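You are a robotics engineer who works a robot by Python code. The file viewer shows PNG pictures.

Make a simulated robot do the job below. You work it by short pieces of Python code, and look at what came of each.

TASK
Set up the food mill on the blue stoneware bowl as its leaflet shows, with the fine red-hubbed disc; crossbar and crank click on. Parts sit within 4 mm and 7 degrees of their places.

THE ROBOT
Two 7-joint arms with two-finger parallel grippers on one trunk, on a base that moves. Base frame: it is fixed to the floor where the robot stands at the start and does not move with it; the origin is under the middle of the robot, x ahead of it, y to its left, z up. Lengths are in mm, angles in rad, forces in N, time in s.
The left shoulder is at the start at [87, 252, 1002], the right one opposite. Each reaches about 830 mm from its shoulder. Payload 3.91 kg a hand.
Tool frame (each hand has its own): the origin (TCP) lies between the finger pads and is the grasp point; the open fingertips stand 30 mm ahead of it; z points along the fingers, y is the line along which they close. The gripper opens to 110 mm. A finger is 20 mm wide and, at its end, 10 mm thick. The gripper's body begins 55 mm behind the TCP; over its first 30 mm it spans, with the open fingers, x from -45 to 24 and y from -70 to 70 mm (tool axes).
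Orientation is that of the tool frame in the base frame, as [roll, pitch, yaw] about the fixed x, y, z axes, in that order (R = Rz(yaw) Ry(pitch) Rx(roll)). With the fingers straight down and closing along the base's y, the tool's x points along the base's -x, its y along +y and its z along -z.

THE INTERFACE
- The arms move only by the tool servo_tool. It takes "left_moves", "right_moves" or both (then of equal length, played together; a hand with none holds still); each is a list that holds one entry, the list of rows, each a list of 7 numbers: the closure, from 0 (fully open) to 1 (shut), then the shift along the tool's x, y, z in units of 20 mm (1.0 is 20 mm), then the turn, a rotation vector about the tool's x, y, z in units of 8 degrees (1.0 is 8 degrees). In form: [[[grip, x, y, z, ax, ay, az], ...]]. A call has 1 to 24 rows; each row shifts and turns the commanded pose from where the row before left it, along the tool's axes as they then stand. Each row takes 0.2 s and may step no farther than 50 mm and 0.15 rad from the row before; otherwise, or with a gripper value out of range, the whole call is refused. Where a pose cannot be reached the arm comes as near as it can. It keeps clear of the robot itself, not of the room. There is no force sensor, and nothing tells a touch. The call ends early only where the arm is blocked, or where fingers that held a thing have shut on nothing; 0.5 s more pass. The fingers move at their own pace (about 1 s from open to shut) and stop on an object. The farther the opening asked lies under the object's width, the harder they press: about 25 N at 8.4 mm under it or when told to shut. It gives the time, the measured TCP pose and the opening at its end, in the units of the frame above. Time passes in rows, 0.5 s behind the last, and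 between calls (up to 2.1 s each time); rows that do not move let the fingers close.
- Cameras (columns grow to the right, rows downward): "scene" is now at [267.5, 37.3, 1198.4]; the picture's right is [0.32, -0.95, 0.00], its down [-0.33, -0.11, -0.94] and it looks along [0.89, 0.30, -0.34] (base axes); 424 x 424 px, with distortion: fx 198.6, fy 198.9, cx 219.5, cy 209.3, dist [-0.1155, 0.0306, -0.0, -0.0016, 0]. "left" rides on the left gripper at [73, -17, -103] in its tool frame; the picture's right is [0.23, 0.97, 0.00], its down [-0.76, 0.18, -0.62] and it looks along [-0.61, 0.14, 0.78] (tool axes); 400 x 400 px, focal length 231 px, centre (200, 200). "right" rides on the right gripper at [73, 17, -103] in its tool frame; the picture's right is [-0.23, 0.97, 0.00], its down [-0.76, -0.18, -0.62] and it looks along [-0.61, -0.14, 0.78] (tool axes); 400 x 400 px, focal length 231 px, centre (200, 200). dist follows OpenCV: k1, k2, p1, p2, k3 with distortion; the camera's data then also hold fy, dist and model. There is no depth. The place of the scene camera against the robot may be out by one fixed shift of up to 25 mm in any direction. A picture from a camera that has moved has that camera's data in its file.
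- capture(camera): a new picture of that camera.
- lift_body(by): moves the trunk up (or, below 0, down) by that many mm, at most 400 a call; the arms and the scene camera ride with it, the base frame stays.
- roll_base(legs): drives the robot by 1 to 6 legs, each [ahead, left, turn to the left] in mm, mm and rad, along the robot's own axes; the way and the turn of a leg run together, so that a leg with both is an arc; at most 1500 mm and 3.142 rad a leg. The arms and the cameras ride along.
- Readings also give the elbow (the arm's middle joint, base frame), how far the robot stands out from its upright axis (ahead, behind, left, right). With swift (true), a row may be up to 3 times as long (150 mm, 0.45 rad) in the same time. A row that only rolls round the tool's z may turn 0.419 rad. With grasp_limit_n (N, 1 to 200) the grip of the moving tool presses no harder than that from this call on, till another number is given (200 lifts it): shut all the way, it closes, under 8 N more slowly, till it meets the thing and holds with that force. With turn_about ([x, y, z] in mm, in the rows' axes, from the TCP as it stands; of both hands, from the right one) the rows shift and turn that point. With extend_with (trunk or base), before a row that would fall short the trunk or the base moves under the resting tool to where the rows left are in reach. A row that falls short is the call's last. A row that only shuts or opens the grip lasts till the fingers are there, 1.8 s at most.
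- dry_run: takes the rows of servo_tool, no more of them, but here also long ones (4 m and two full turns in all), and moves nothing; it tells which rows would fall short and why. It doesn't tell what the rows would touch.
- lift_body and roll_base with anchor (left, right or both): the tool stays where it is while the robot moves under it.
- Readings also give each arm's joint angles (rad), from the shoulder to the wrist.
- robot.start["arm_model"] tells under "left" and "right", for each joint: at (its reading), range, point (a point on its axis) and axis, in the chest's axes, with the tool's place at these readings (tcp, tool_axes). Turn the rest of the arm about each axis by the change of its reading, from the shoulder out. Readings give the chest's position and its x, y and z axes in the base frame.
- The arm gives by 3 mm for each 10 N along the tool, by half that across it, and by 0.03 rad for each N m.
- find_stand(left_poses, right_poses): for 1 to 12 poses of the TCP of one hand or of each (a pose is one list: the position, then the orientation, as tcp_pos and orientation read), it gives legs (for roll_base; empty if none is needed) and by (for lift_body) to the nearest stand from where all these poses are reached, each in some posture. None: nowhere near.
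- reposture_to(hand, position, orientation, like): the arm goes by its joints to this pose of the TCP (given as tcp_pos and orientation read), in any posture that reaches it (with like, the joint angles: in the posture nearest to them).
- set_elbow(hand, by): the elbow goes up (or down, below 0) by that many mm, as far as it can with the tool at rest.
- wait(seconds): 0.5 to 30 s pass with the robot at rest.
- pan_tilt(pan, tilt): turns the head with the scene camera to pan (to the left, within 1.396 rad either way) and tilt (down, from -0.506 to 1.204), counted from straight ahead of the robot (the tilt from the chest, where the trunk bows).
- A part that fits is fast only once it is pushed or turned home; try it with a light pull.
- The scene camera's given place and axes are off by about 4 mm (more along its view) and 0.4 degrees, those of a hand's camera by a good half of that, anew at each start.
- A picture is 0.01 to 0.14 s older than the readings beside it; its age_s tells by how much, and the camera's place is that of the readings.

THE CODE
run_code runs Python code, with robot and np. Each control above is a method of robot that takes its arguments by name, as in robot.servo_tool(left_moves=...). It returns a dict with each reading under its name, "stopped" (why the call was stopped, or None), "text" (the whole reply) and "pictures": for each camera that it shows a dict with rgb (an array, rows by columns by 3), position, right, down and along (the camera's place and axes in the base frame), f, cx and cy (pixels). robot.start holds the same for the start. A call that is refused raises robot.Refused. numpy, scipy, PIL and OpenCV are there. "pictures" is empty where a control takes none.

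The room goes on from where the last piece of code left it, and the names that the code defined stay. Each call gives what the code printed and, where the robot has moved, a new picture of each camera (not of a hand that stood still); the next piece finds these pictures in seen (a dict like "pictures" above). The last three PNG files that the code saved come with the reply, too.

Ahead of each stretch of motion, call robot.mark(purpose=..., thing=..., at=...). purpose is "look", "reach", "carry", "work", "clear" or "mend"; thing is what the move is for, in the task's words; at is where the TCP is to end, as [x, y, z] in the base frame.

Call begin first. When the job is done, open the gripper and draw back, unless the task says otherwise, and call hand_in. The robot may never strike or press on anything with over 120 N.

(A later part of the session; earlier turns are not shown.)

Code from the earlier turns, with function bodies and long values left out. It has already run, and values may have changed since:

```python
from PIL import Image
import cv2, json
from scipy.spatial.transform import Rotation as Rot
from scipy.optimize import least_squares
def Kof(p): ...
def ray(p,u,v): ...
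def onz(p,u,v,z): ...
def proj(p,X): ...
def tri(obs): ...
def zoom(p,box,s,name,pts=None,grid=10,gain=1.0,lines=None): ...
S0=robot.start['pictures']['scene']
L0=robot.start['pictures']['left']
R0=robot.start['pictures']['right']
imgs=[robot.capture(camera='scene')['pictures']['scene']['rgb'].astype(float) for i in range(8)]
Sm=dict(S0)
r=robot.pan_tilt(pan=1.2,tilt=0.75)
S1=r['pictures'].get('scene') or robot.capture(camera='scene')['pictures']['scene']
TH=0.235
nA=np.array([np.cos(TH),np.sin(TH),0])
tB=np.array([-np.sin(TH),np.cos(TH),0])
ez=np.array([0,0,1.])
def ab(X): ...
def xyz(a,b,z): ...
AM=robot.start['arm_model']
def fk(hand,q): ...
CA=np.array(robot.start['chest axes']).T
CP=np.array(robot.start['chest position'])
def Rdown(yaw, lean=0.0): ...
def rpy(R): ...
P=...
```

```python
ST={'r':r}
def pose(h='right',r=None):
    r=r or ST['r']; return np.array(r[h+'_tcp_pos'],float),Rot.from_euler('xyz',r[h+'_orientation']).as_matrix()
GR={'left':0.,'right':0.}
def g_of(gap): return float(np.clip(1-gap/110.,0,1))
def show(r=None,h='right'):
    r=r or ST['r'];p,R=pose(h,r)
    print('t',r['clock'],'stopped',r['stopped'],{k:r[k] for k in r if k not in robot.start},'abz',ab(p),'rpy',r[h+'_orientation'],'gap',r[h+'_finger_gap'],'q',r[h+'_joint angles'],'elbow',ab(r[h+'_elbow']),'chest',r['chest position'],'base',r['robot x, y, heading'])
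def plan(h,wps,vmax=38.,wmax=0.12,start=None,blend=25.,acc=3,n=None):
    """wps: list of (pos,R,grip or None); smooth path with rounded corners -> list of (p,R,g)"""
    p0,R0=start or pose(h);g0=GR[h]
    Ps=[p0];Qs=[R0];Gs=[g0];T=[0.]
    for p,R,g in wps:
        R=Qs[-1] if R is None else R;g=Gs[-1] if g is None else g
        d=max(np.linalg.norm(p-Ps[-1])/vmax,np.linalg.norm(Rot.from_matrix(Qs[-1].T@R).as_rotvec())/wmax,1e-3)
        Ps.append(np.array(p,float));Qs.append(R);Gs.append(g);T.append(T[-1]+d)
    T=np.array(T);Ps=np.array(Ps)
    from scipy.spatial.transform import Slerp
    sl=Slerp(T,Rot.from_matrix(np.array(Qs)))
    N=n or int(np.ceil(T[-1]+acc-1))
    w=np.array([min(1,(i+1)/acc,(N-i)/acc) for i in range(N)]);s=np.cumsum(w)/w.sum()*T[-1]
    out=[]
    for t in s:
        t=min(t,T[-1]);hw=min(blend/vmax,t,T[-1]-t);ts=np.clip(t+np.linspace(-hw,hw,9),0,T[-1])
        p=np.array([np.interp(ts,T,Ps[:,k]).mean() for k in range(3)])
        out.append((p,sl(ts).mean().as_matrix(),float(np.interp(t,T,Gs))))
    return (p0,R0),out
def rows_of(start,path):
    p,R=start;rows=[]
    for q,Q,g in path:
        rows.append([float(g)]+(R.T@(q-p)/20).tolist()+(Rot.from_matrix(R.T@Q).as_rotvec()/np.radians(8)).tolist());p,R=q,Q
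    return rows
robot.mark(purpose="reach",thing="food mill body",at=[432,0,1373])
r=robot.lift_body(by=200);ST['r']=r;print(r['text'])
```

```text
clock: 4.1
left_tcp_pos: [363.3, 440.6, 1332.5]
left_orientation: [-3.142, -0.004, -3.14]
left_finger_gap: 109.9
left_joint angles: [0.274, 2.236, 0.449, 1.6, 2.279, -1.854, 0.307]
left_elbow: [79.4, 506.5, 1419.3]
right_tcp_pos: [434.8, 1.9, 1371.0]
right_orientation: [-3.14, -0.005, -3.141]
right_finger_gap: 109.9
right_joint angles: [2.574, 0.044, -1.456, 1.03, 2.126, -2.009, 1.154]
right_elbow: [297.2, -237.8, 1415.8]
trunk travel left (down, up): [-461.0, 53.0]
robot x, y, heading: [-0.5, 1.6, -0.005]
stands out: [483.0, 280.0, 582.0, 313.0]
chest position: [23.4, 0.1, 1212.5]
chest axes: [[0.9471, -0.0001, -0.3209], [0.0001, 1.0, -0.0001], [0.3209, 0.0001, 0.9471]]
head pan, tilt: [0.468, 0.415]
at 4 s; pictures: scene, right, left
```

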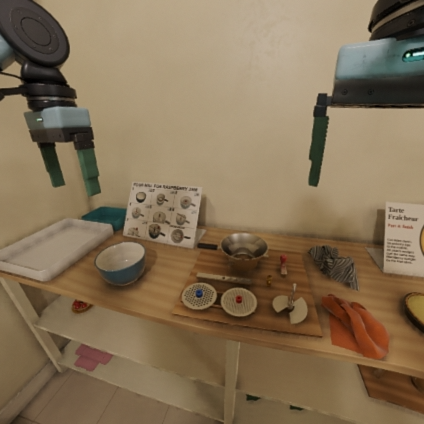

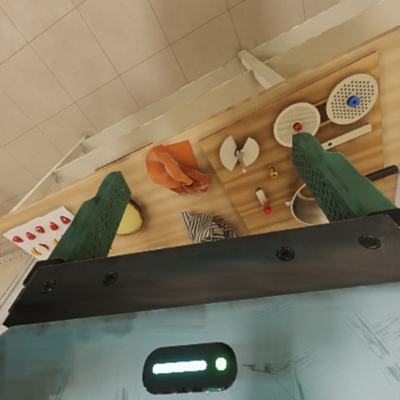

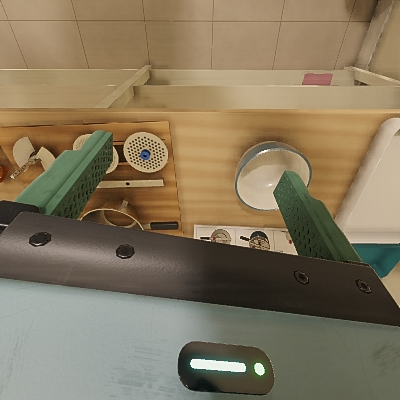

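```python
S2,R2,L2=seen['scene'],seen['right'],seen['left']
print({k:v for k,v in S2.items() if k!='rgb'})
print('floor',[ab(onz(S2,u,v,0)) for u,v in((8,423),(57,373),(100,423),(200,423))])
print('floor L',[ab(onz(L2,u,v,0)) for u,v in((378,0),(355,62),(200,0))])
zoom(L2,(0,100,330,260),4,'a.png',grid=20)
zoom(R2,(200,50,400,235),6,'b.png')
zoom(S2,(80,170,330,345),5,'c.png',gain=1.3)
```

```text
{'position': array([ 178.9,   52.6, 1409.4]), 'right': array([ 0.45, -0.89, -0.  ]), 'down': array([-0.36, -0.18, -0.91]), 'along': array([ 0.82,  0.41, -0.4 ]), 'f': 198.6, 'cx': 219.5, 'cy': 209.3, 'fy': 198.9, 'dist': array([-0.12,  0.03, -0.  , -0.  ,  0.  ]), 'model': 'radial', 'age_s': 0.044}
floor [array([ 341.92, 1181.95,    0.  ]), array([ 548.29, 1154.96,    0.  ]), array([433.18, 713.25,   0.  ]), array([557.81, 200.55,   0.  ])]
floor L [array([ 320.89, 1182.16,   -0.  ]), array([ 573.38, 1177.63,    0.  ]), array([316.25, 344.79,   0.  ])]
at 4 s; pictures: a.png, b.png, c.png
```

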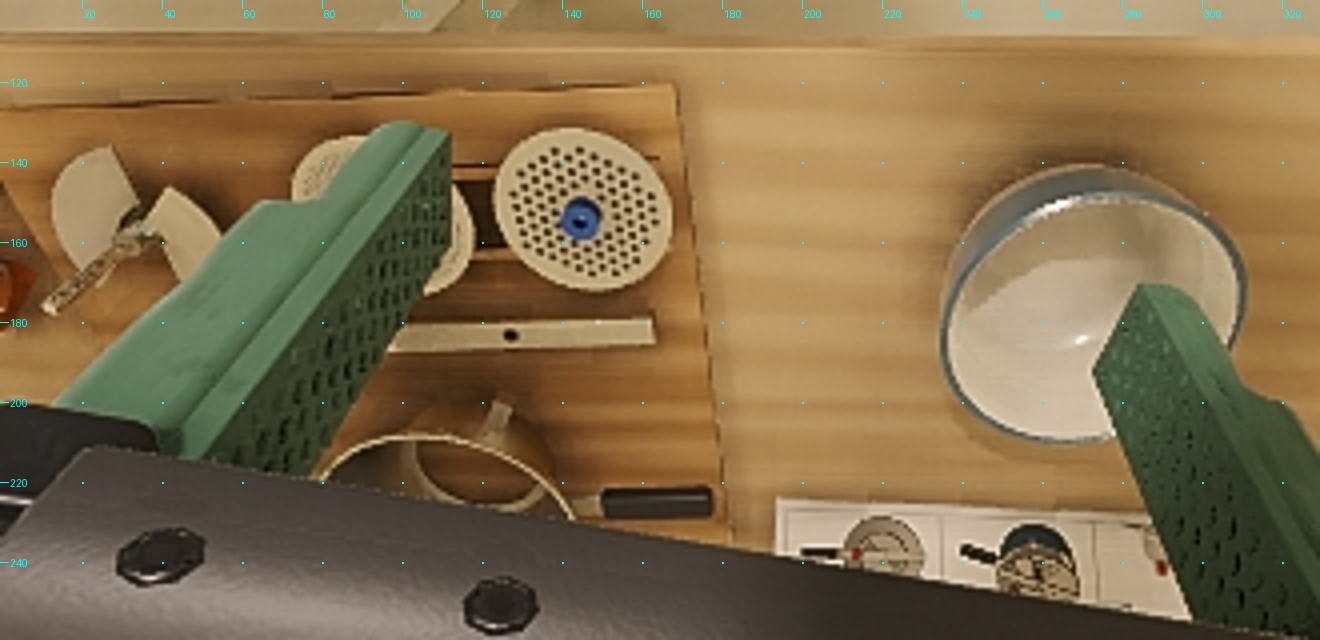

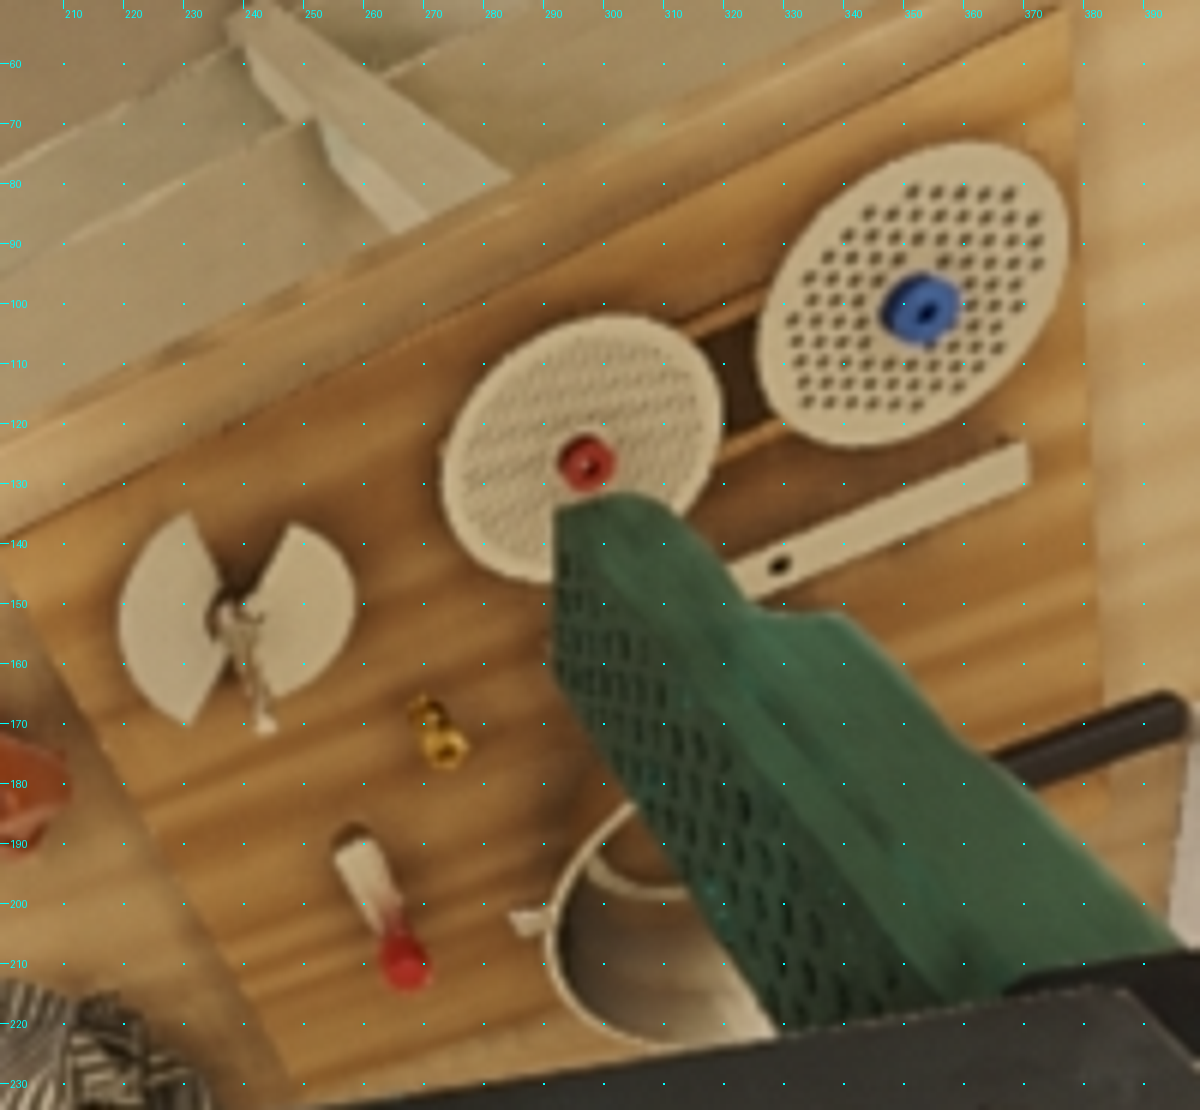

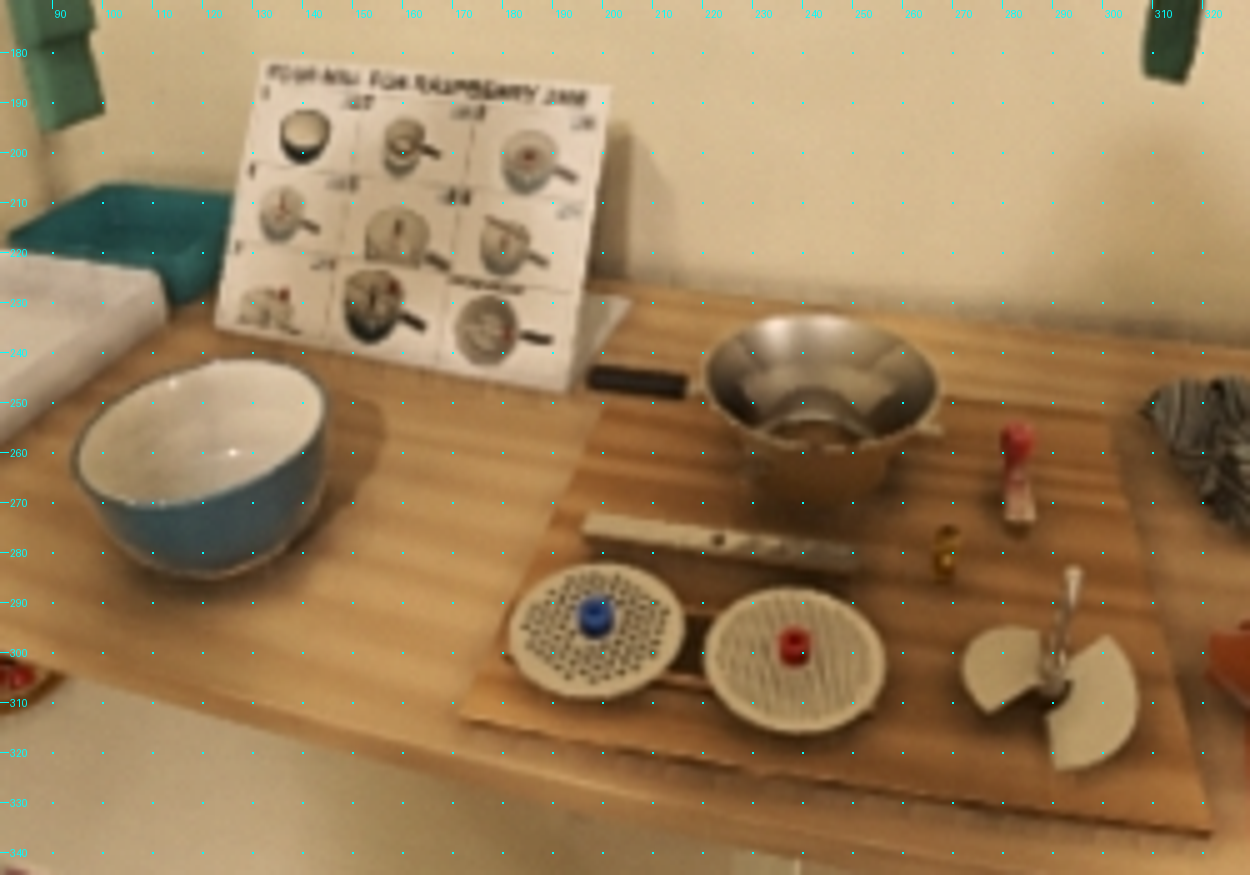

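```python
def T(n,obs):
    X,e=tri(obs);print(n,ab(X),[x.tolist() for x in e]);return X
T('blue',[(L0,125.3,202),(L2,144.3,155),(R2,353.8,101.5)])
T('shaft',[(R0,259,226),(R2,243.7,170.3),(L2,11.5,176.5)])
T('barhole',[(L2,127,183),(R2,329.3,143.5)])
T('barend',[(L2,162.5,178.7),(R2,370.5,123)])
T('barend2',[(L2,163.3,185.3),(R2,371.3,129.8)])
T('boardFL',[(L0,156.5,158.5),(L2,167.7,120.5),(R2,377,49.5)])
T('handle end',[(L2,177.5,225),(R2,396.5,168.3)])
T('spring',[(R0,295,222),(R2,273.8,174.3),(S2,269,276),(S0,240,246.5)])
T('red',[(R2,297.5,127),(S2,238.3,297.3),(S0,200,274.3)])
T('leafBR',[(L2,193.5,223.5),(S2,193.5,247.7),(S0,147.5,231.5)])
T('leafTR',[(S2,202,186.7),(S0,156.5,159),(S1,190,142.5)])
T('leafTL',[(S2,132,181.5),(S0,74.5,160),(S1,112.5,142.5)])
print(ab(onz(S2,122.5,235,848)))
def fitcirc(obs,x0,fixz=None,fixr=None):
    th=np.linspace(0,2*np.pi,720)
    def unpack(x):
        x=list(x);c=x[:2];k=2
        if fixz is None: z=x[k];k+=1
        else: z=fixz
        return c[0],c[1],z,(x[k] if fixr is None else fixr)
    def f(x):
        a,b,z,rr=unpack(x);C=xyz(a,b,z);e=[]
        for p,pts in obs:
            for u,v in pts:
                X=onz(p,u,v,z);d=X-C;an=np.arctan2(d[1],d[0])
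                q=proj(p,[C+rr*np.array([np.cos(an+k),np.sin(an+k),0]) for k in(0,1e-3)]);t=q[1]-q[0];t/=np.linalg.norm(t)
                e.append((u-q[0,0])*t[1]-(v-q[0,1])*t[0])
        return np.array(e)
    xi=list(x0[:2])+([x0[2]] if fixz is None else [])+([x0[3]] if fixr is None else [])
    s=least_squares(f,xi,loss='soft_l1',f_scale=0.5);return np.array(unpack(s.x)),np.sqrt(np.mean(s.fun**2))
print('bowl',fitcirc([(L2,[(235.3,185),(243,165.5),(258,153),(279,148.3),(300,154.5),(310.5,171),(280,209),(262,209.3),(243,201)]),(L0,[(248,244),(255,226),(275,211),(330,205),(347,216),(352,229)])],[710,520,950,90]))
print('mill rim',fitcirc([(L2,[(80,218.5),(90,211.5),(105,208.3),(125,213.5),(142,228)]),(R2,[(305,183.5),(296,192),(291,204),(296,218),(310,223.5)]),(S2,[(220.7,245),(243,232.3),(267.5,247),(244,258.7)])],[885,87,930,90]))
```

```text
blue [663.39 195.64 885.14] [[-0.1, -0.1], [0.0, -0.1], [0.1, 0.2]]
shaft [ 672.59 -103.3   972.09] [[0.3, -0.3], [-0.1, 0.3], [-0.1, -0.2]]
barhole [755.56 129.86 878.68] [[-0.0, -0.2], [0.1, 0.2]]
barend [743.7  233.8  876.76] [[0.0, 0.1], [0.0, -0.1]]
barend2 [764.21 234.21 878.84] [[-0.0, -0.2], [0.1, 0.2]]
boardFL [581.79 262.39 859.01] [[-0.5, -0.5], [0.3, -0.3], [0.3, 0.6]]
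handle end [884.97 270.87 920.93] [[-0.0, -0.1], [0.1, 0.1]]
spring [761.88 -38.31 907.29] [[-0.6, -0.7], [-1.4, -0.0], [-0.2, -1.1], [-1.0, 0.0]]
red [669.29  59.28 875.33] [[-1.3, -0.1], [-0.4, -0.9], [-0.5, 0.4]]
leafBR [944.42 319.14 849.06] [[0.4, -1.0], [0.0, -0.4], [0.5, -0.3]]
leafTR [1083.16  310.71 1115.52] [[-0.1, 0.0], [-0.1, 0.1], [0.2, -0.1]]
leafTL [1098.99  723.99 1114.98] [[0.3, -0.2], [-0.3, 0.3], [-0.1, -0.1]]
[958.8  742.91 848.  ]
bowl (array([710.98, 525.42, 944.91,  93.25]), np.float64(0.5660654709226884))
mill rim (array([893.2 ,  71.48, 941.92,  95.57]), np.float64(0.5058201045867234))
at 4 s; pictures: none, as the robot has not moved
```

```python
robot.mark(purpose="look",thing="floor in front of the bowl",at=[435,2,1371])
r=robot.pan_tilt(pan=1.1,tilt=0.8);ST['r']=r;show()
print(r['head pan, tilt'])
```

```text
t 5.5 stopped None {} abz [ 419.62 -100.98 1372.1 ] rpy [3.142, -0.003, -3.141] gap 109.9 q [2.576, 0.044, -1.456, 1.03, 2.128, -2.009, 1.154] elbow [ 237.3  -300.72 1419.7 ] chest [22.9, -0.1, 1212.5] base [-0.6, 1.6, -0.005]
[1.1, 0.801]
at 6 s; pictures: scene
```

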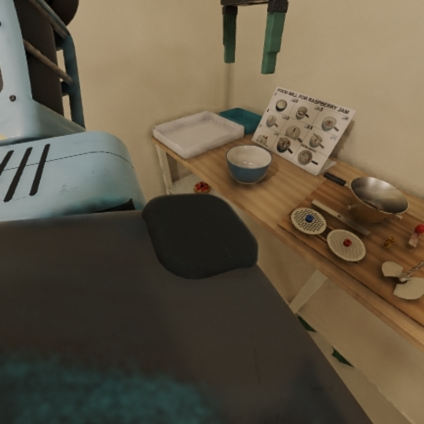

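```python
S3=seen['scene']
tgt=xyz(235,400,0)[:2];hd=TH+0.2
x0,y0,h0=r['robot x, y, heading'];dth=hd-h0
d=Rot.from_euler('z',-h0-dth/2).apply([tgt[0]-x0,tgt[1]-y0,0])*(dth/2)/np.sin(dth/2)
print(d,dth)
robot.mark(purpose="reach",thing="food mill body",at=xyz(660,485,1372).tolist())
r=robot.roll_base(legs=[[float(d[0]),float(d[1]),float(dth)]]);ST['r']=r;show()
r=robot.pan_tilt(pan=-0.4,tilt=0.8);ST['r']=r;print(r['text'])
print(ab(r['robot x, y, heading']))
```

```text
[229.04 406.2    0.  ] 0.44
t 9.8 stopped None {} abz [ 657.22  494.98 1372.9 ] rpy [3.141, 0.0, -2.707] gap 109.9 q [2.576, 0.044, -1.454, 1.031, 2.128, -2.009, 1.155] elbow [ 572.08  237.32 1417.3 ] chest [152.3, 462.0, 1212.3] base [134.8, 454.4, 0.436]
clock: 11.8
left_tcp_pos: [275.5, 1005.5, 1334.9]
left_orientation: [-3.14, 0.0, -2.708]
left_finger_gap: 109.9
left_joint angles: [0.276, 2.236, 0.449, 1.599, 2.279, -1.855, 0.305]
left_elbow: [-9.3, 946.0, 1419.7]
right_tcp_pos: [523.5, 637.1, 1373.6]
right_orientation: [3.141, 0.0, -2.707]
right_finger_gap: 109.9
right_joint angles: [2.576, 0.044, -1.454, 1.031, 2.128, -2.009, 1.155]
right_elbow: [502.3, 365.1, 1419.4]
trunk travel left (down, up): [-462.0, 53.0]
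robot x, y, heading: [134.9, 454.6, 0.436]
stands out: [481.0, 280.0, 582.0, 313.0]
chest position: [151.9, 463.5, 1211.8]
chest axes: [[0.8595, 0.3982, -0.3204], [-0.4204, 0.9074, 0.0], [0.2907, 0.1347, 0.9473]]
head pan, tilt: [-0.4, 0.798]
[237.04 410.69   0.44]
at 12 s; pictures: scene, right, left
```

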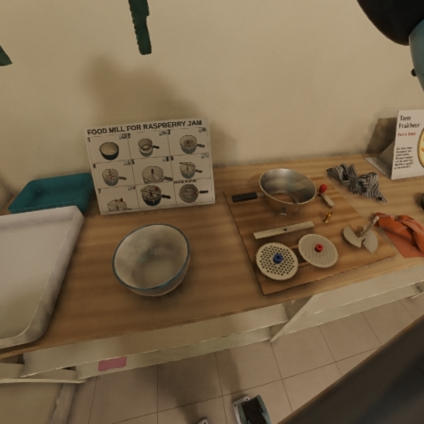

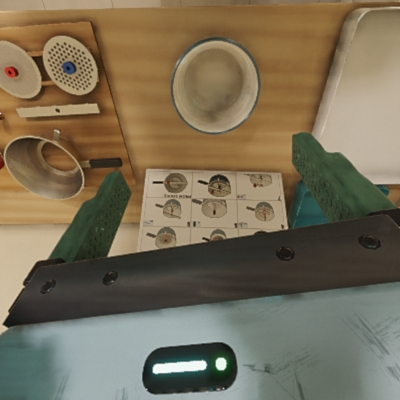

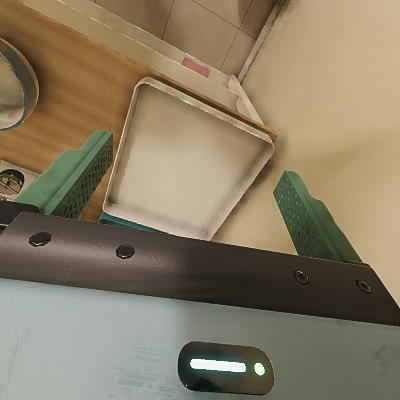

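```python
def grab(cam,n=4):
    ps=[robot.capture(camera=cam)['pictures'][cam] for i in range(n)]
    p=dict(ps[-1]);p['rgb']=np.mean([q['rgb'].astype(float) for q in ps],0)
    sp=np.ptp([q['position'] for q in ps],axis=0)
    if sp.max()>0.3: print('cam spread',sp)
    return p
S4=grab('scene');R4=grab('right');L4=seen['left']
im=zoom(R4,(135,160,295,255),8,'a.png',grid=0,gain=1.2);im.rotate(180).save('a.png')
zoom(R4,(0,90,130,205),9,'b.png',gain=1.2)
zoom(S4,(80,115,225,220),9,'c.png',gain=1.6,grid=0)
print({k:v for k,v in S4.items() if k!='rgb'})
```

```text
{'position': array([ 298.3,  488.3, 1367.8]), 'right': array([ 0.03, -1.  ,  0.  ]), 'down': array([-0.72, -0.02, -0.7 ]), 'along': array([ 0.7 ,  0.02, -0.72]), 'f': 198.6, 'cx': 219.5, 'cy': 209.3, 'fy': 198.9, 'dist': array([-0.12,  0.03, -0.  , -0.  ,  0.  ]), 'model': 'radial', 'age_s': 0.024}
at 12 s; pictures: a.png, b.png, c.png
```

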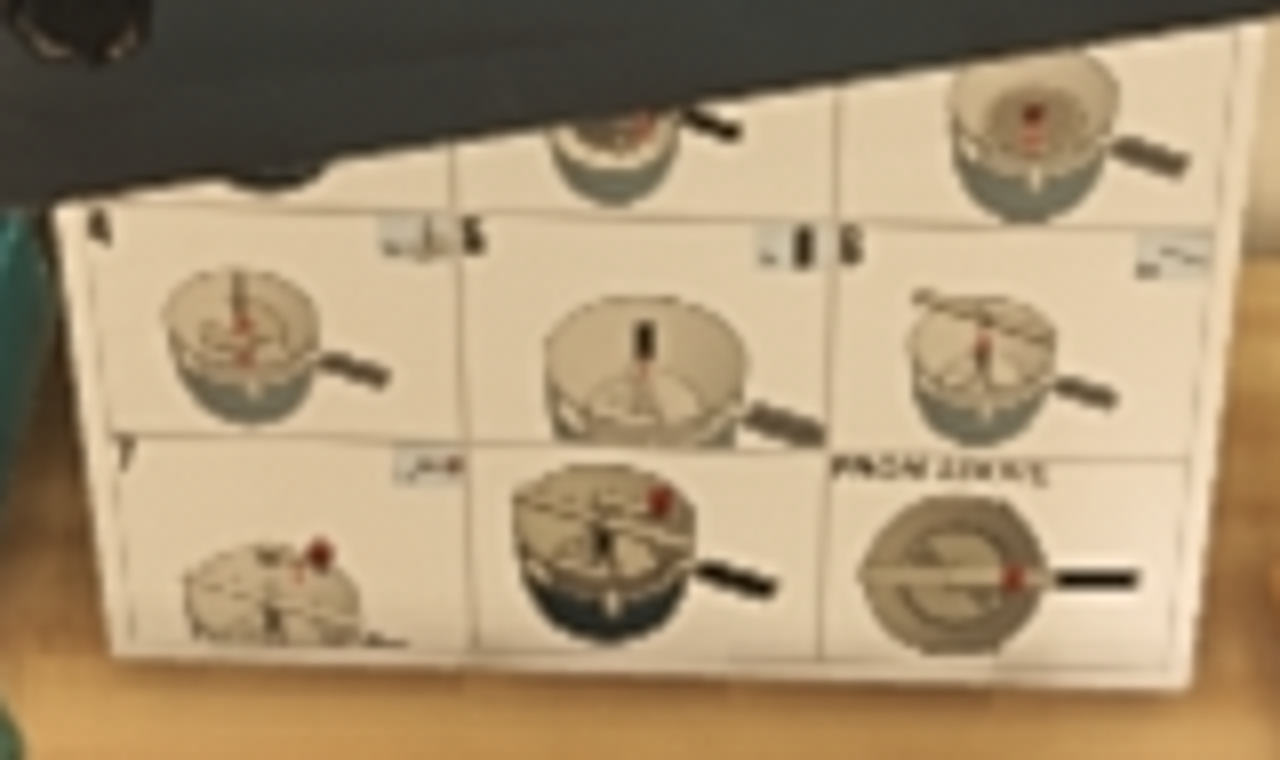

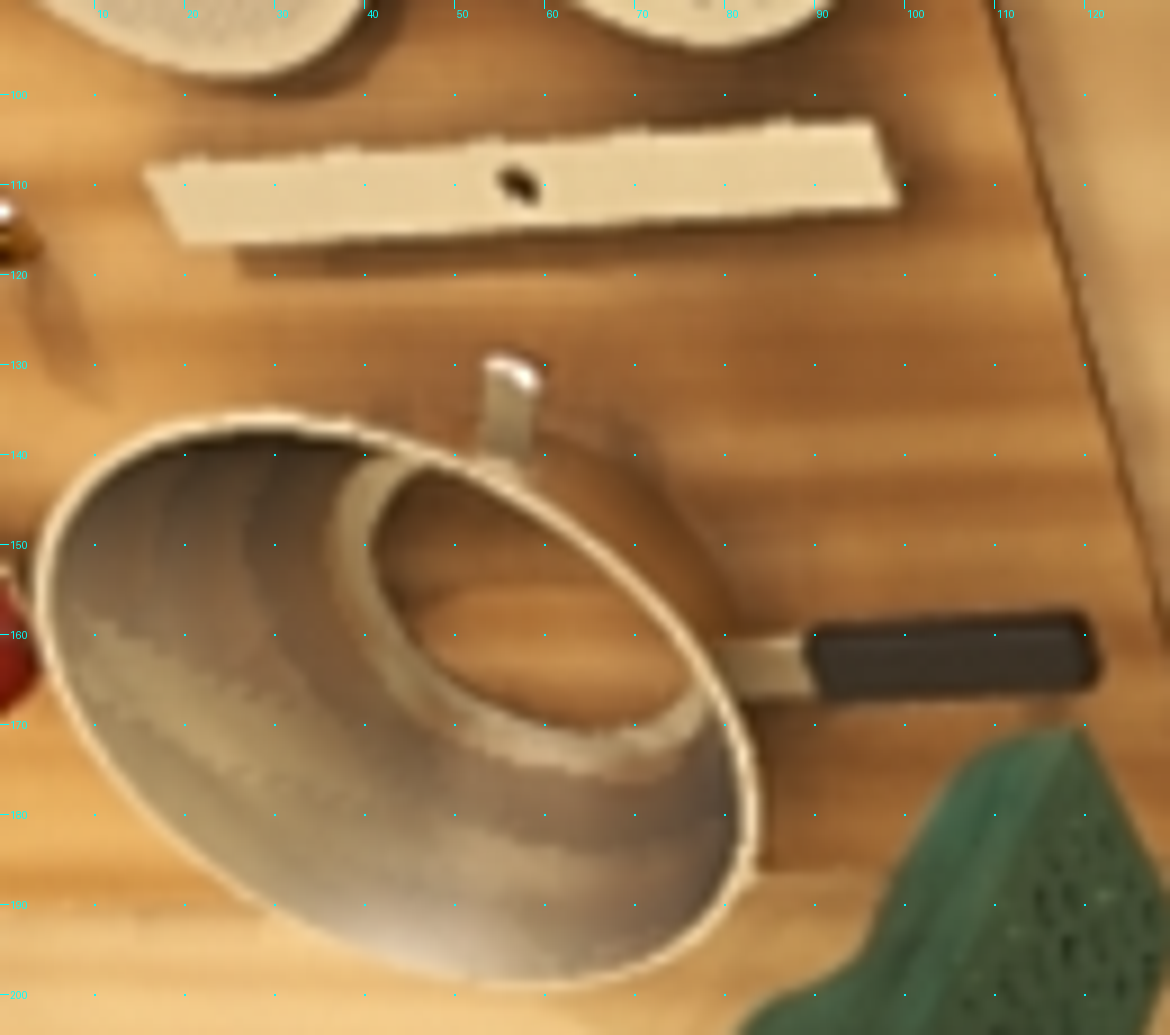

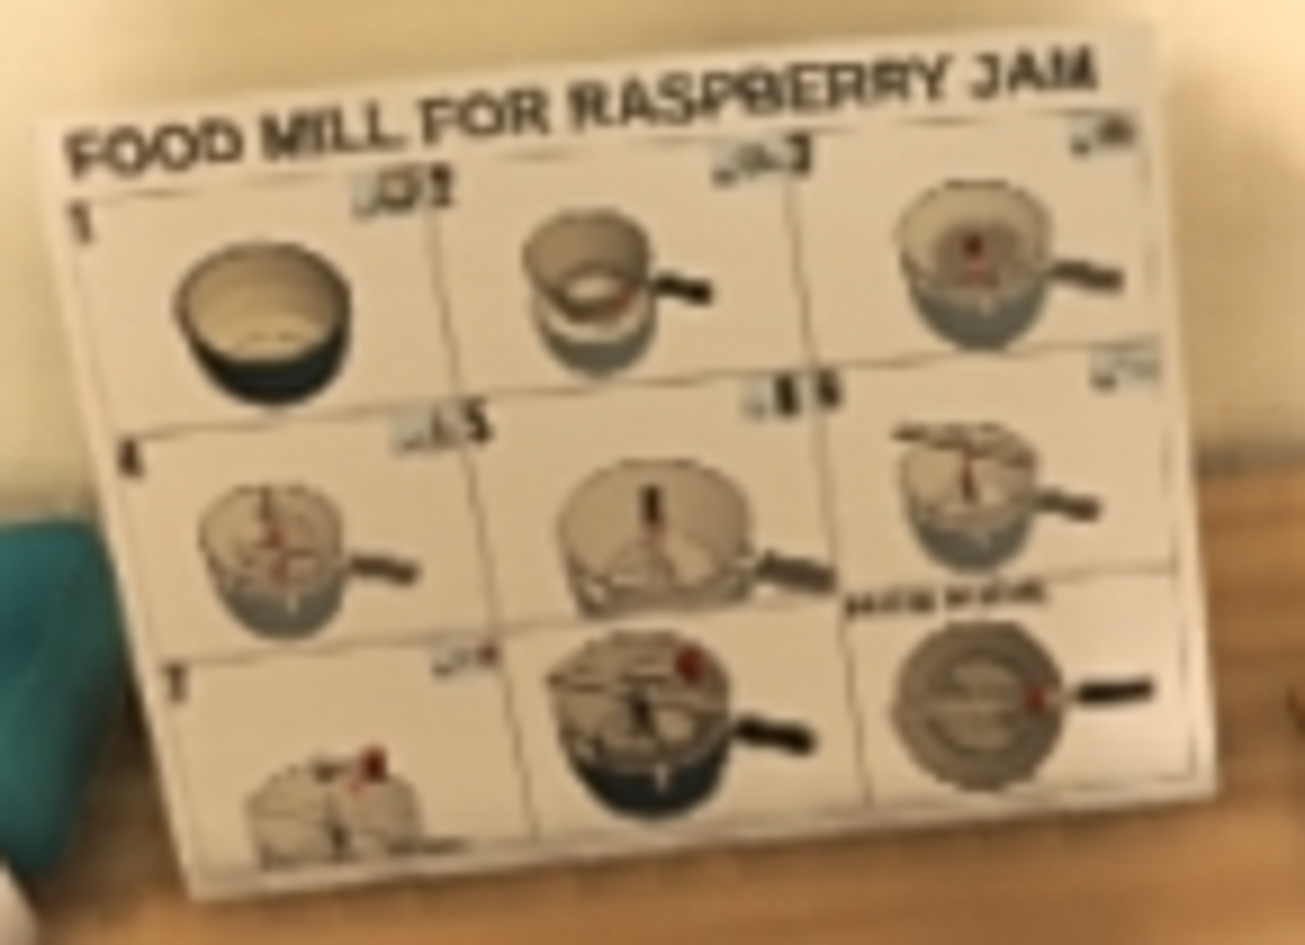

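```python
def chest(r=None):
    r=r or ST['r'];return np.array(r['chest position'],float),np.array(r['chest axes']).T
def ik(h,p,R,q0,wq=1.0):
    cp,ca=chest();rg=np.array(AM[h]['range']);q0=np.clip(q0,rg[:,0]+1e-3,rg[:,1]-1e-3);mid=rg.mean(1);hw=(rg[:,1]-rg[:,0])/2
    def f(q):
        pp,RR,_=fk(h,q)
        return np.r_[ca@pp+cp-p,300*Rot.from_matrix(R.T@ca@RR).as_rotvec(),wq*(q-q0),0.8*((q-mid)/hw)**6]
    s=least_squares(f,q0,bounds=(rg[:,0],rg[:,1]));return s.x,np.linalg.norm(s.fun[:6]),ab(ca@fk(h,s.x)[2][3]+cp)
def dry(wps,h='right',start=None):
    st=start or pose(h);rows=rows_of(st,[(p,R,GR[h]) for p,R,*_ in wps])
    return robot.dry_run(**{h+'_moves':[rows]})['text']
W=[(xyz(790,450,1220),Rdown(TH+0.2,0.42)),(xyz(850,300,1110),Rdown(TH-0.9,0.35)),(xyz(888,240,1000),Rdown(TH-np.pi/2,0.6)),(xyz(888,210,925),Rdown(TH-np.pi/2,0.6)),
   (xyz(888,210,1040),Rdown(TH-np.pi/2,0.6)),(xyz(740,220,1070),Rdown(TH,0.6)),(xyz(711,390,1070),Rdown(TH+np.pi/2,0.6)),(xyz(711,390,985),Rdown(TH+np.pi/2,0.6))]
q=np.array(r['right_joint angles']);st=pose()
for p,R in W:
    _,path=plan('right',[(p,R,None)],start=st,n=6)
    for pp,RR,_ in path: q,e,el=ik('right',pp,RR,q)
    st=(p,R);print(q,round(e,2),el)
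print(dry(W))
```

```text
[ 2.44  0.35 -1.76  1.52  1.7  -1.43  1.15] 0.0 [ 614.66  143.57 1367.74]
[ 2.3   0.49 -1.96  1.42  1.63 -1.58  1.96] 0.0 [ 631.33  100.47 1315.28]
[ 2.04  0.31 -2.09  0.98  1.55 -1.7   2.38] 0.0 [ 656.33  160.26 1238.07]
[ 1.89  0.37 -2.03  0.96  1.41 -1.62  2.39] 0.0 [ 656.46  143.27 1188.41]
[ 2.12  0.4  -2.08  1.06  1.54 -1.74  2.35] 0.0 [ 650.78  130.79 1261.62]
[ 2.29  1.1  -1.94  2.31  1.09 -1.35  1.48] 0.0 [ 543.48  -73.22 1262.96]
[ 2.02  0.85 -1.65  1.98  1.82 -0.97 -0.31] 0.0 [ 604.84   -7.06 1231.78]
[ 1.84  0.84 -1.69  1.96  1.66 -0.85 -0.33] 0.0 [ 607.21   -4.35 1187.51]
every row is in reach
at 12 s; pictures: scene
```

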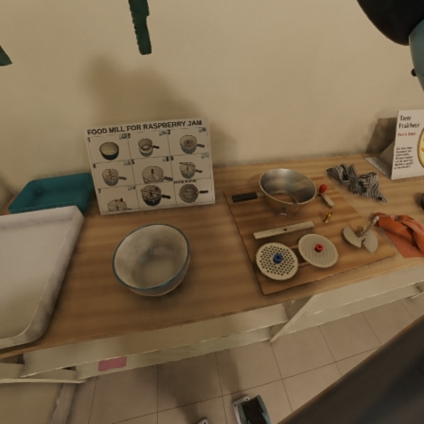

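```python
CMD={}
def go(wps,h='right',tail=0,**kw):
    extra={k:kw.pop(k) for k in list(kw) if k in('grasp_limit_n','extend_with')}
    st,path=plan(h,wps,**kw);path=path+[path[-1]]*tail;rows=rows_of(st,path)
    assert len(rows)<=24,len(rows)
    r=robot.servo_tool(**{h+'_moves':[rows]},**extra);ST['r']=r;GR[h]=path[-1][2];CMD[h]=path[-1][:2]
    p,R=pose(h);print('rows',len(rows),'err',ab(p-path[-1][0]),'rot',np.degrees(ab(Rot.from_matrix(R@path[-1][1].T).as_rotvec())));show(r,h)
    return r
def grab(cam,n=4):
    rs=[robot.capture(camera=cam) for i in range(n)];ps=[x['pictures'][cam] for x in rs]
    p=dict(ps[-1]);p['rgb']=np.mean([q['rgb'].astype(float) for q in ps],0)
    sp=np.ptp([q['position'] for q in ps],axis=0)
    if sp.max()>0.3: print('cam spread',sp)
    p['cam']=cam
    if 'right_tcp_pos' in rs[-1]: ST['r']=rs[-1]
    if cam!='scene': p['tcp']=pose(cam)
    return p
print(robot.capture(camera='right')['text'])
R4['tcp']=pose()
robot.mark(purpose="reach",thing="food mill body (handle)",at=xyz(888,210,925).tolist())
r=go([(xyz(800,440,1200),Rdown(TH+0.2,0.42),0)])
R5=grab('right')
im=zoom(R5,(40,20,400,260),3.8,'a.png',grid=0,gain=1.1);im.rotate(180).save('a.png')
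```

```text
taken
rows 9 err [-1.84 -1.39 -1.8 ] rot [-0.36  0.04 -0.06]
t 14.1 stopped None {"right joints allow a turn about the tool's z of": [1.745, -4.014]} abz [ 798.16  438.61 1198.2 ] rpy [-3.135, 0.418, -2.705] gap 109.9 q [2.367, 0.387, -1.717, 1.548, 1.616, -1.447, 1.154] elbow [ 626.54  132.35 1346.4 ] chest [152.4, 462.9, 1211.8] base [134.9, 454.6, 0.436]
at 14 s; pictures: scene, right, a.png
```

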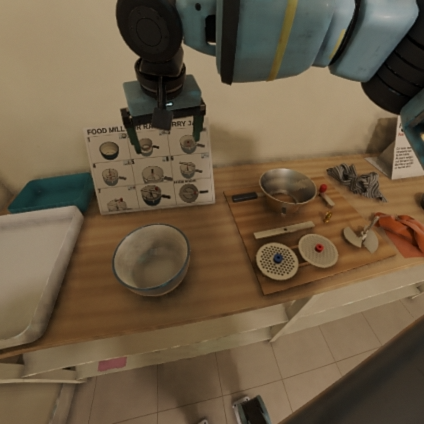

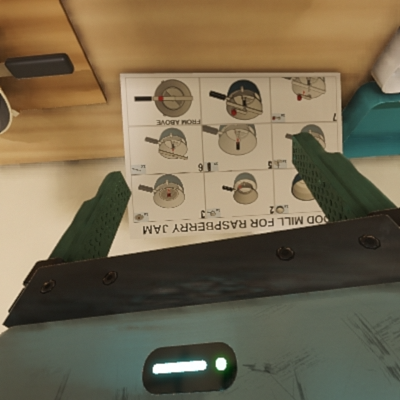

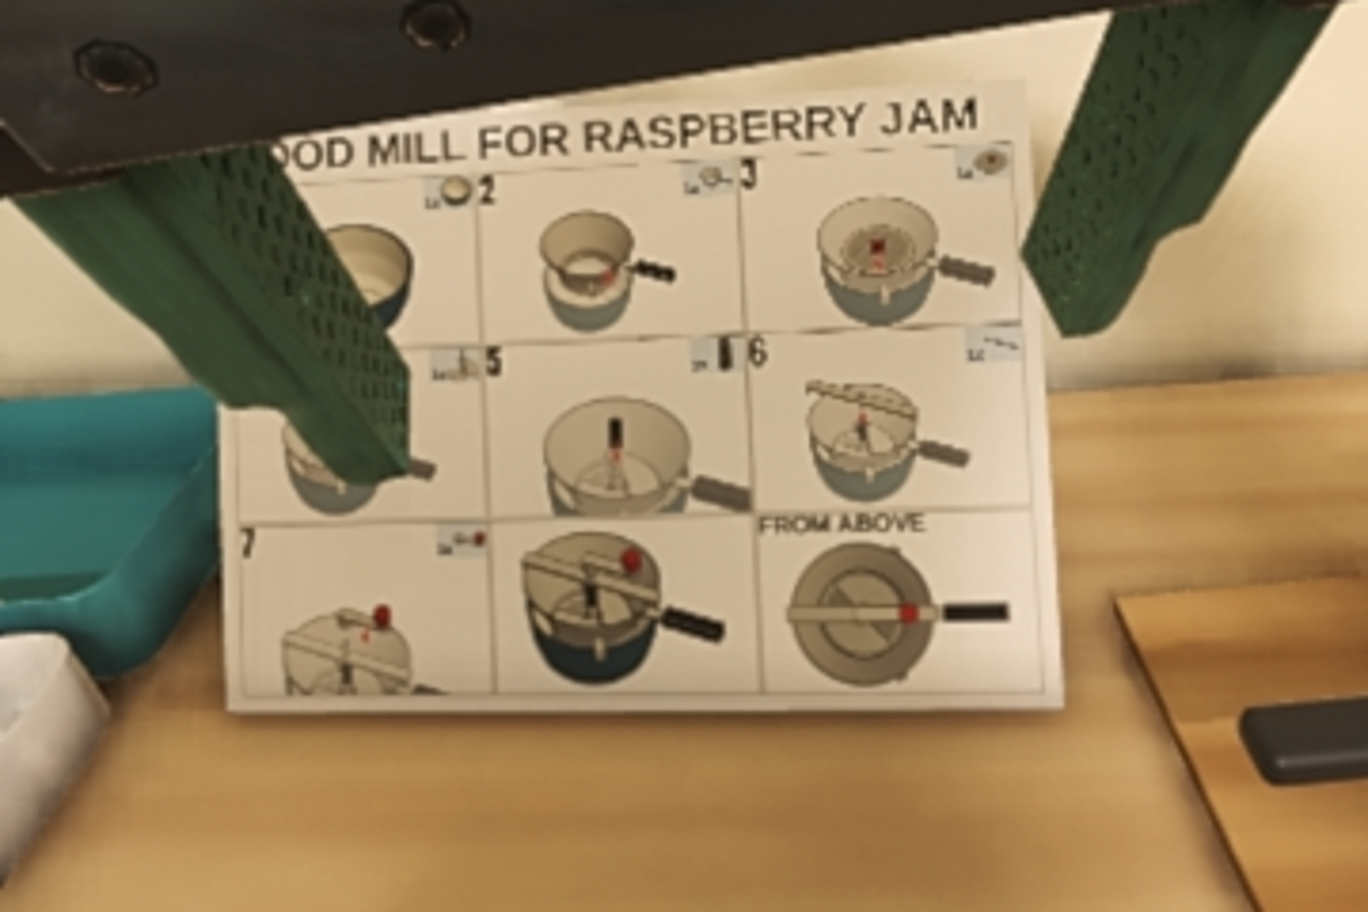

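```python
src=np.float32([[400-(1026/3.8),260-80/3.8],[400-1064/3.8,260-708/3.8],[400-227/3.8,260-711/3.8],[400-208/3.8,260-135/3.8]])-0.5
sc=7
dst=np.float32([[420,0],[420,297],[0,297],[0,0]])*sc
Hm=cv2.getPerspectiveTransform(src,dst)
w=cv2.warpPerspective(R5['rgb'].astype(np.float32),Hm,(420*sc,297*sc),flags=cv2.INTER_LANCZOS4)
w=np.clip((w-20)*1.35,0,255).astype(np.uint8)
Image.fromarray(w[200*sc:,135*sc:]).resize((1500,510),Image.LANCZOS).save('a.png')
Image.fromarray(w[25*sc:205*sc,135*sc:]).resize((1500,947),Image.LANCZOS).save('b.png')
zoom(R5,(0,40,110,140),10,'c.png',gain=1.5)
```

```text
at 14 s; pictures: a.png, b.png, c.png
```

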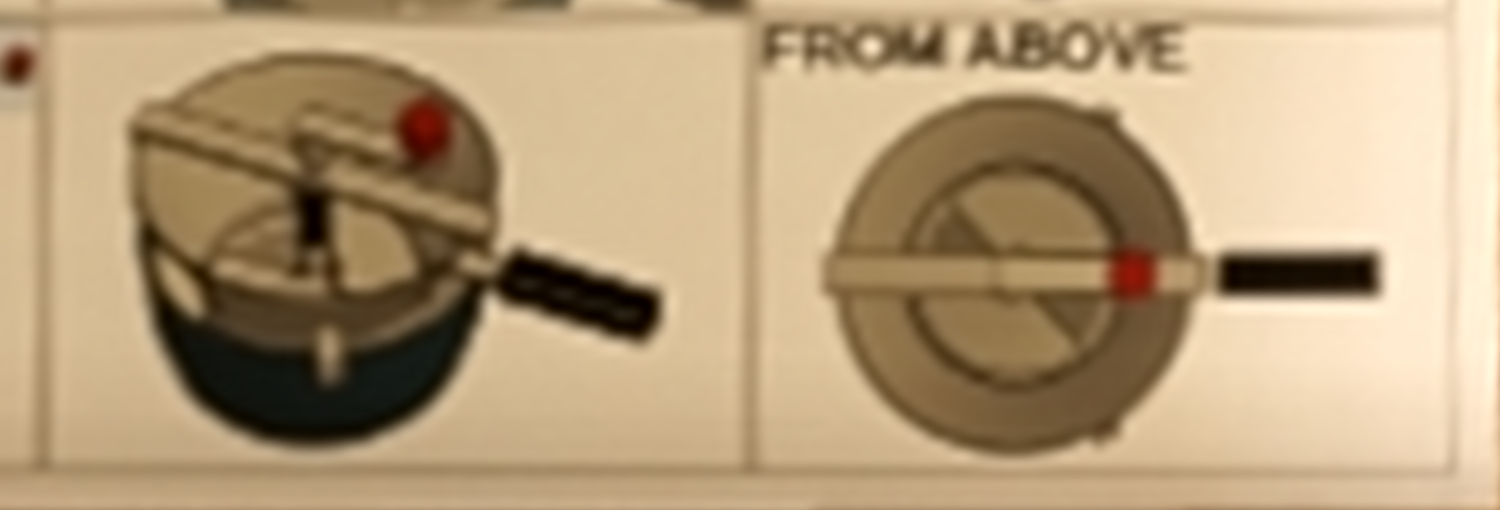

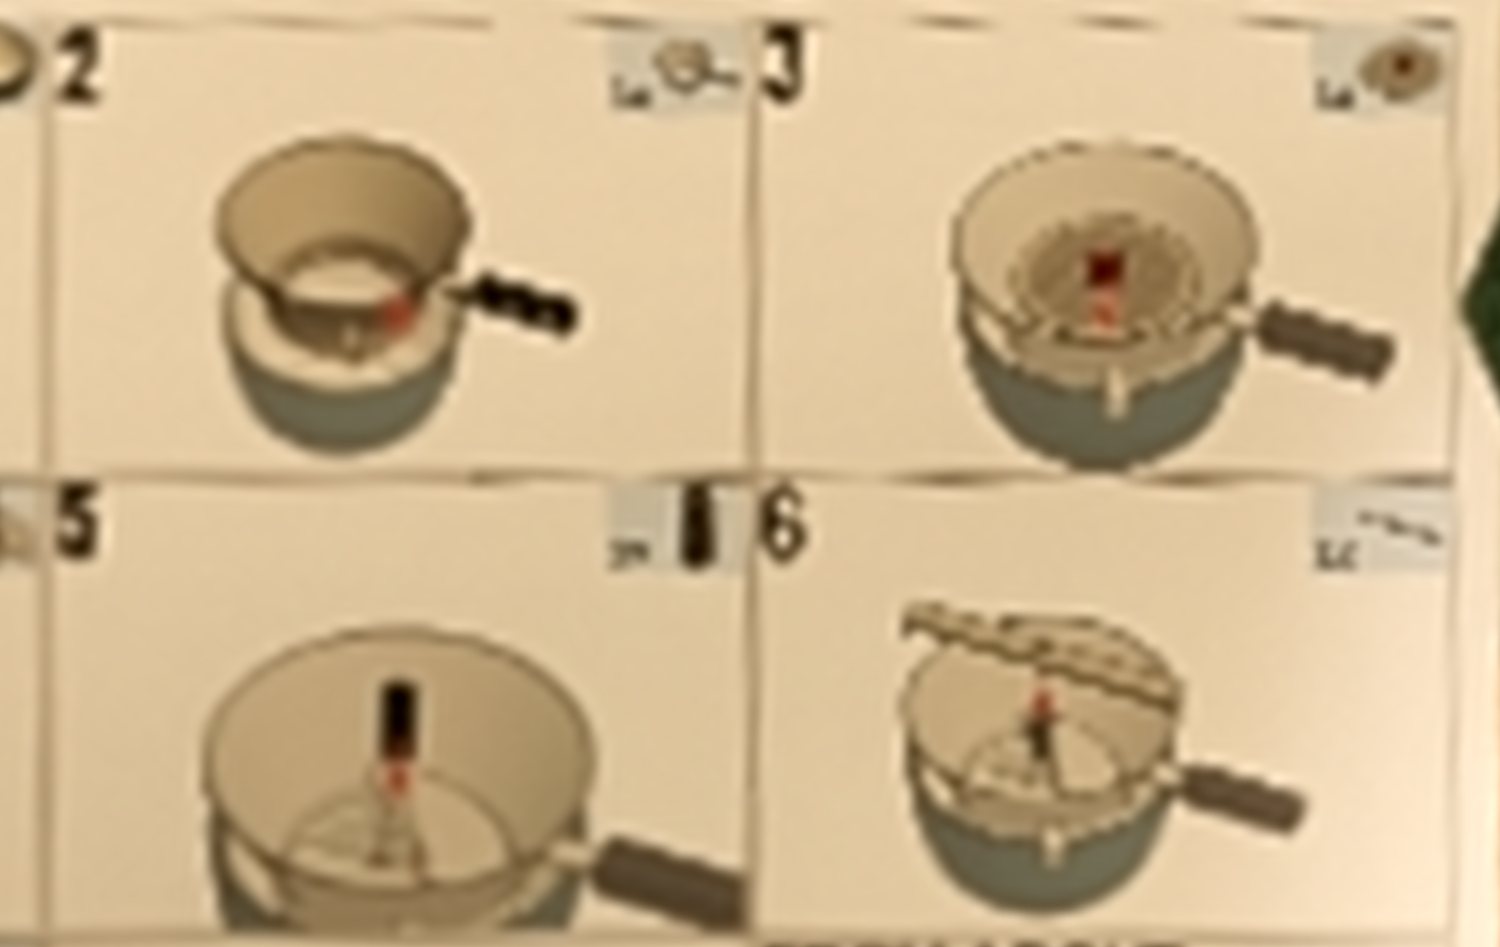

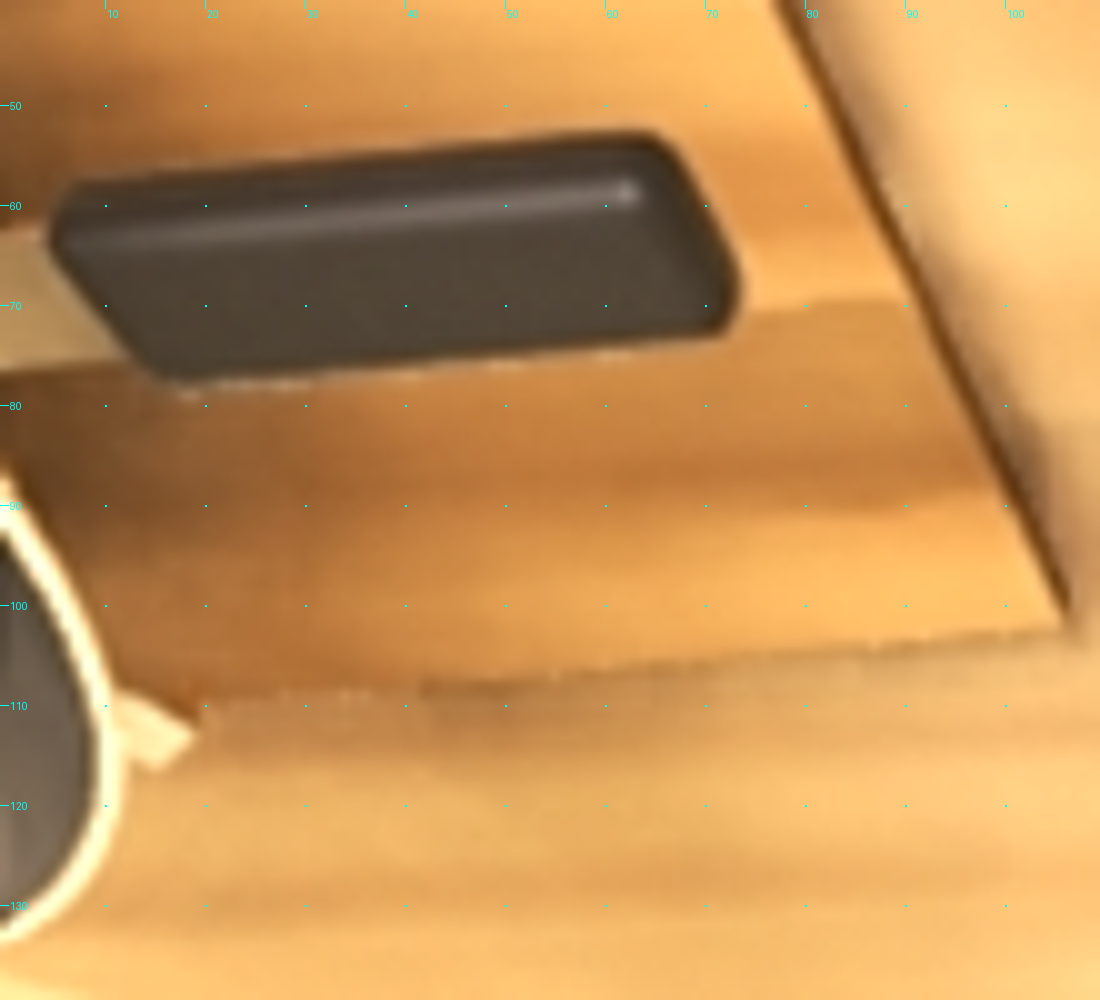

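```python
prevCMD=CMD['right'];prevM=pose()
r=go([(xyz(888,270,1030),Rdown(TH-np.pi/2-0.03,0.5),g_of(80))],wmax=0.14)
R6=grab('right');S6=grab('scene')
zoom(R6,(60,0,400,230),4,'a.png',grid=20,gain=1.2)
```

```text
rows 15 err [1.15 0.61 1.1 ] rot [ 0.4  -0.04 -0.14]
t 17.8 stopped None {"right joints allow a turn about the tool's z of": [0.524, -5.236]} abz [ 889.15  270.61 1031.1 ] rpy [3.141, 0.493, 1.773] gap 79.2 q [2.066, 0.29, -2.005, 0.939, 1.599, -1.726, 2.384] elbow [ 655.12  167.98 1248.  ] chest [152.7, 463.0, 1212.7] base [134.9, 454.6, 0.436]
at 18 s; pictures: scene, right, a.png
```

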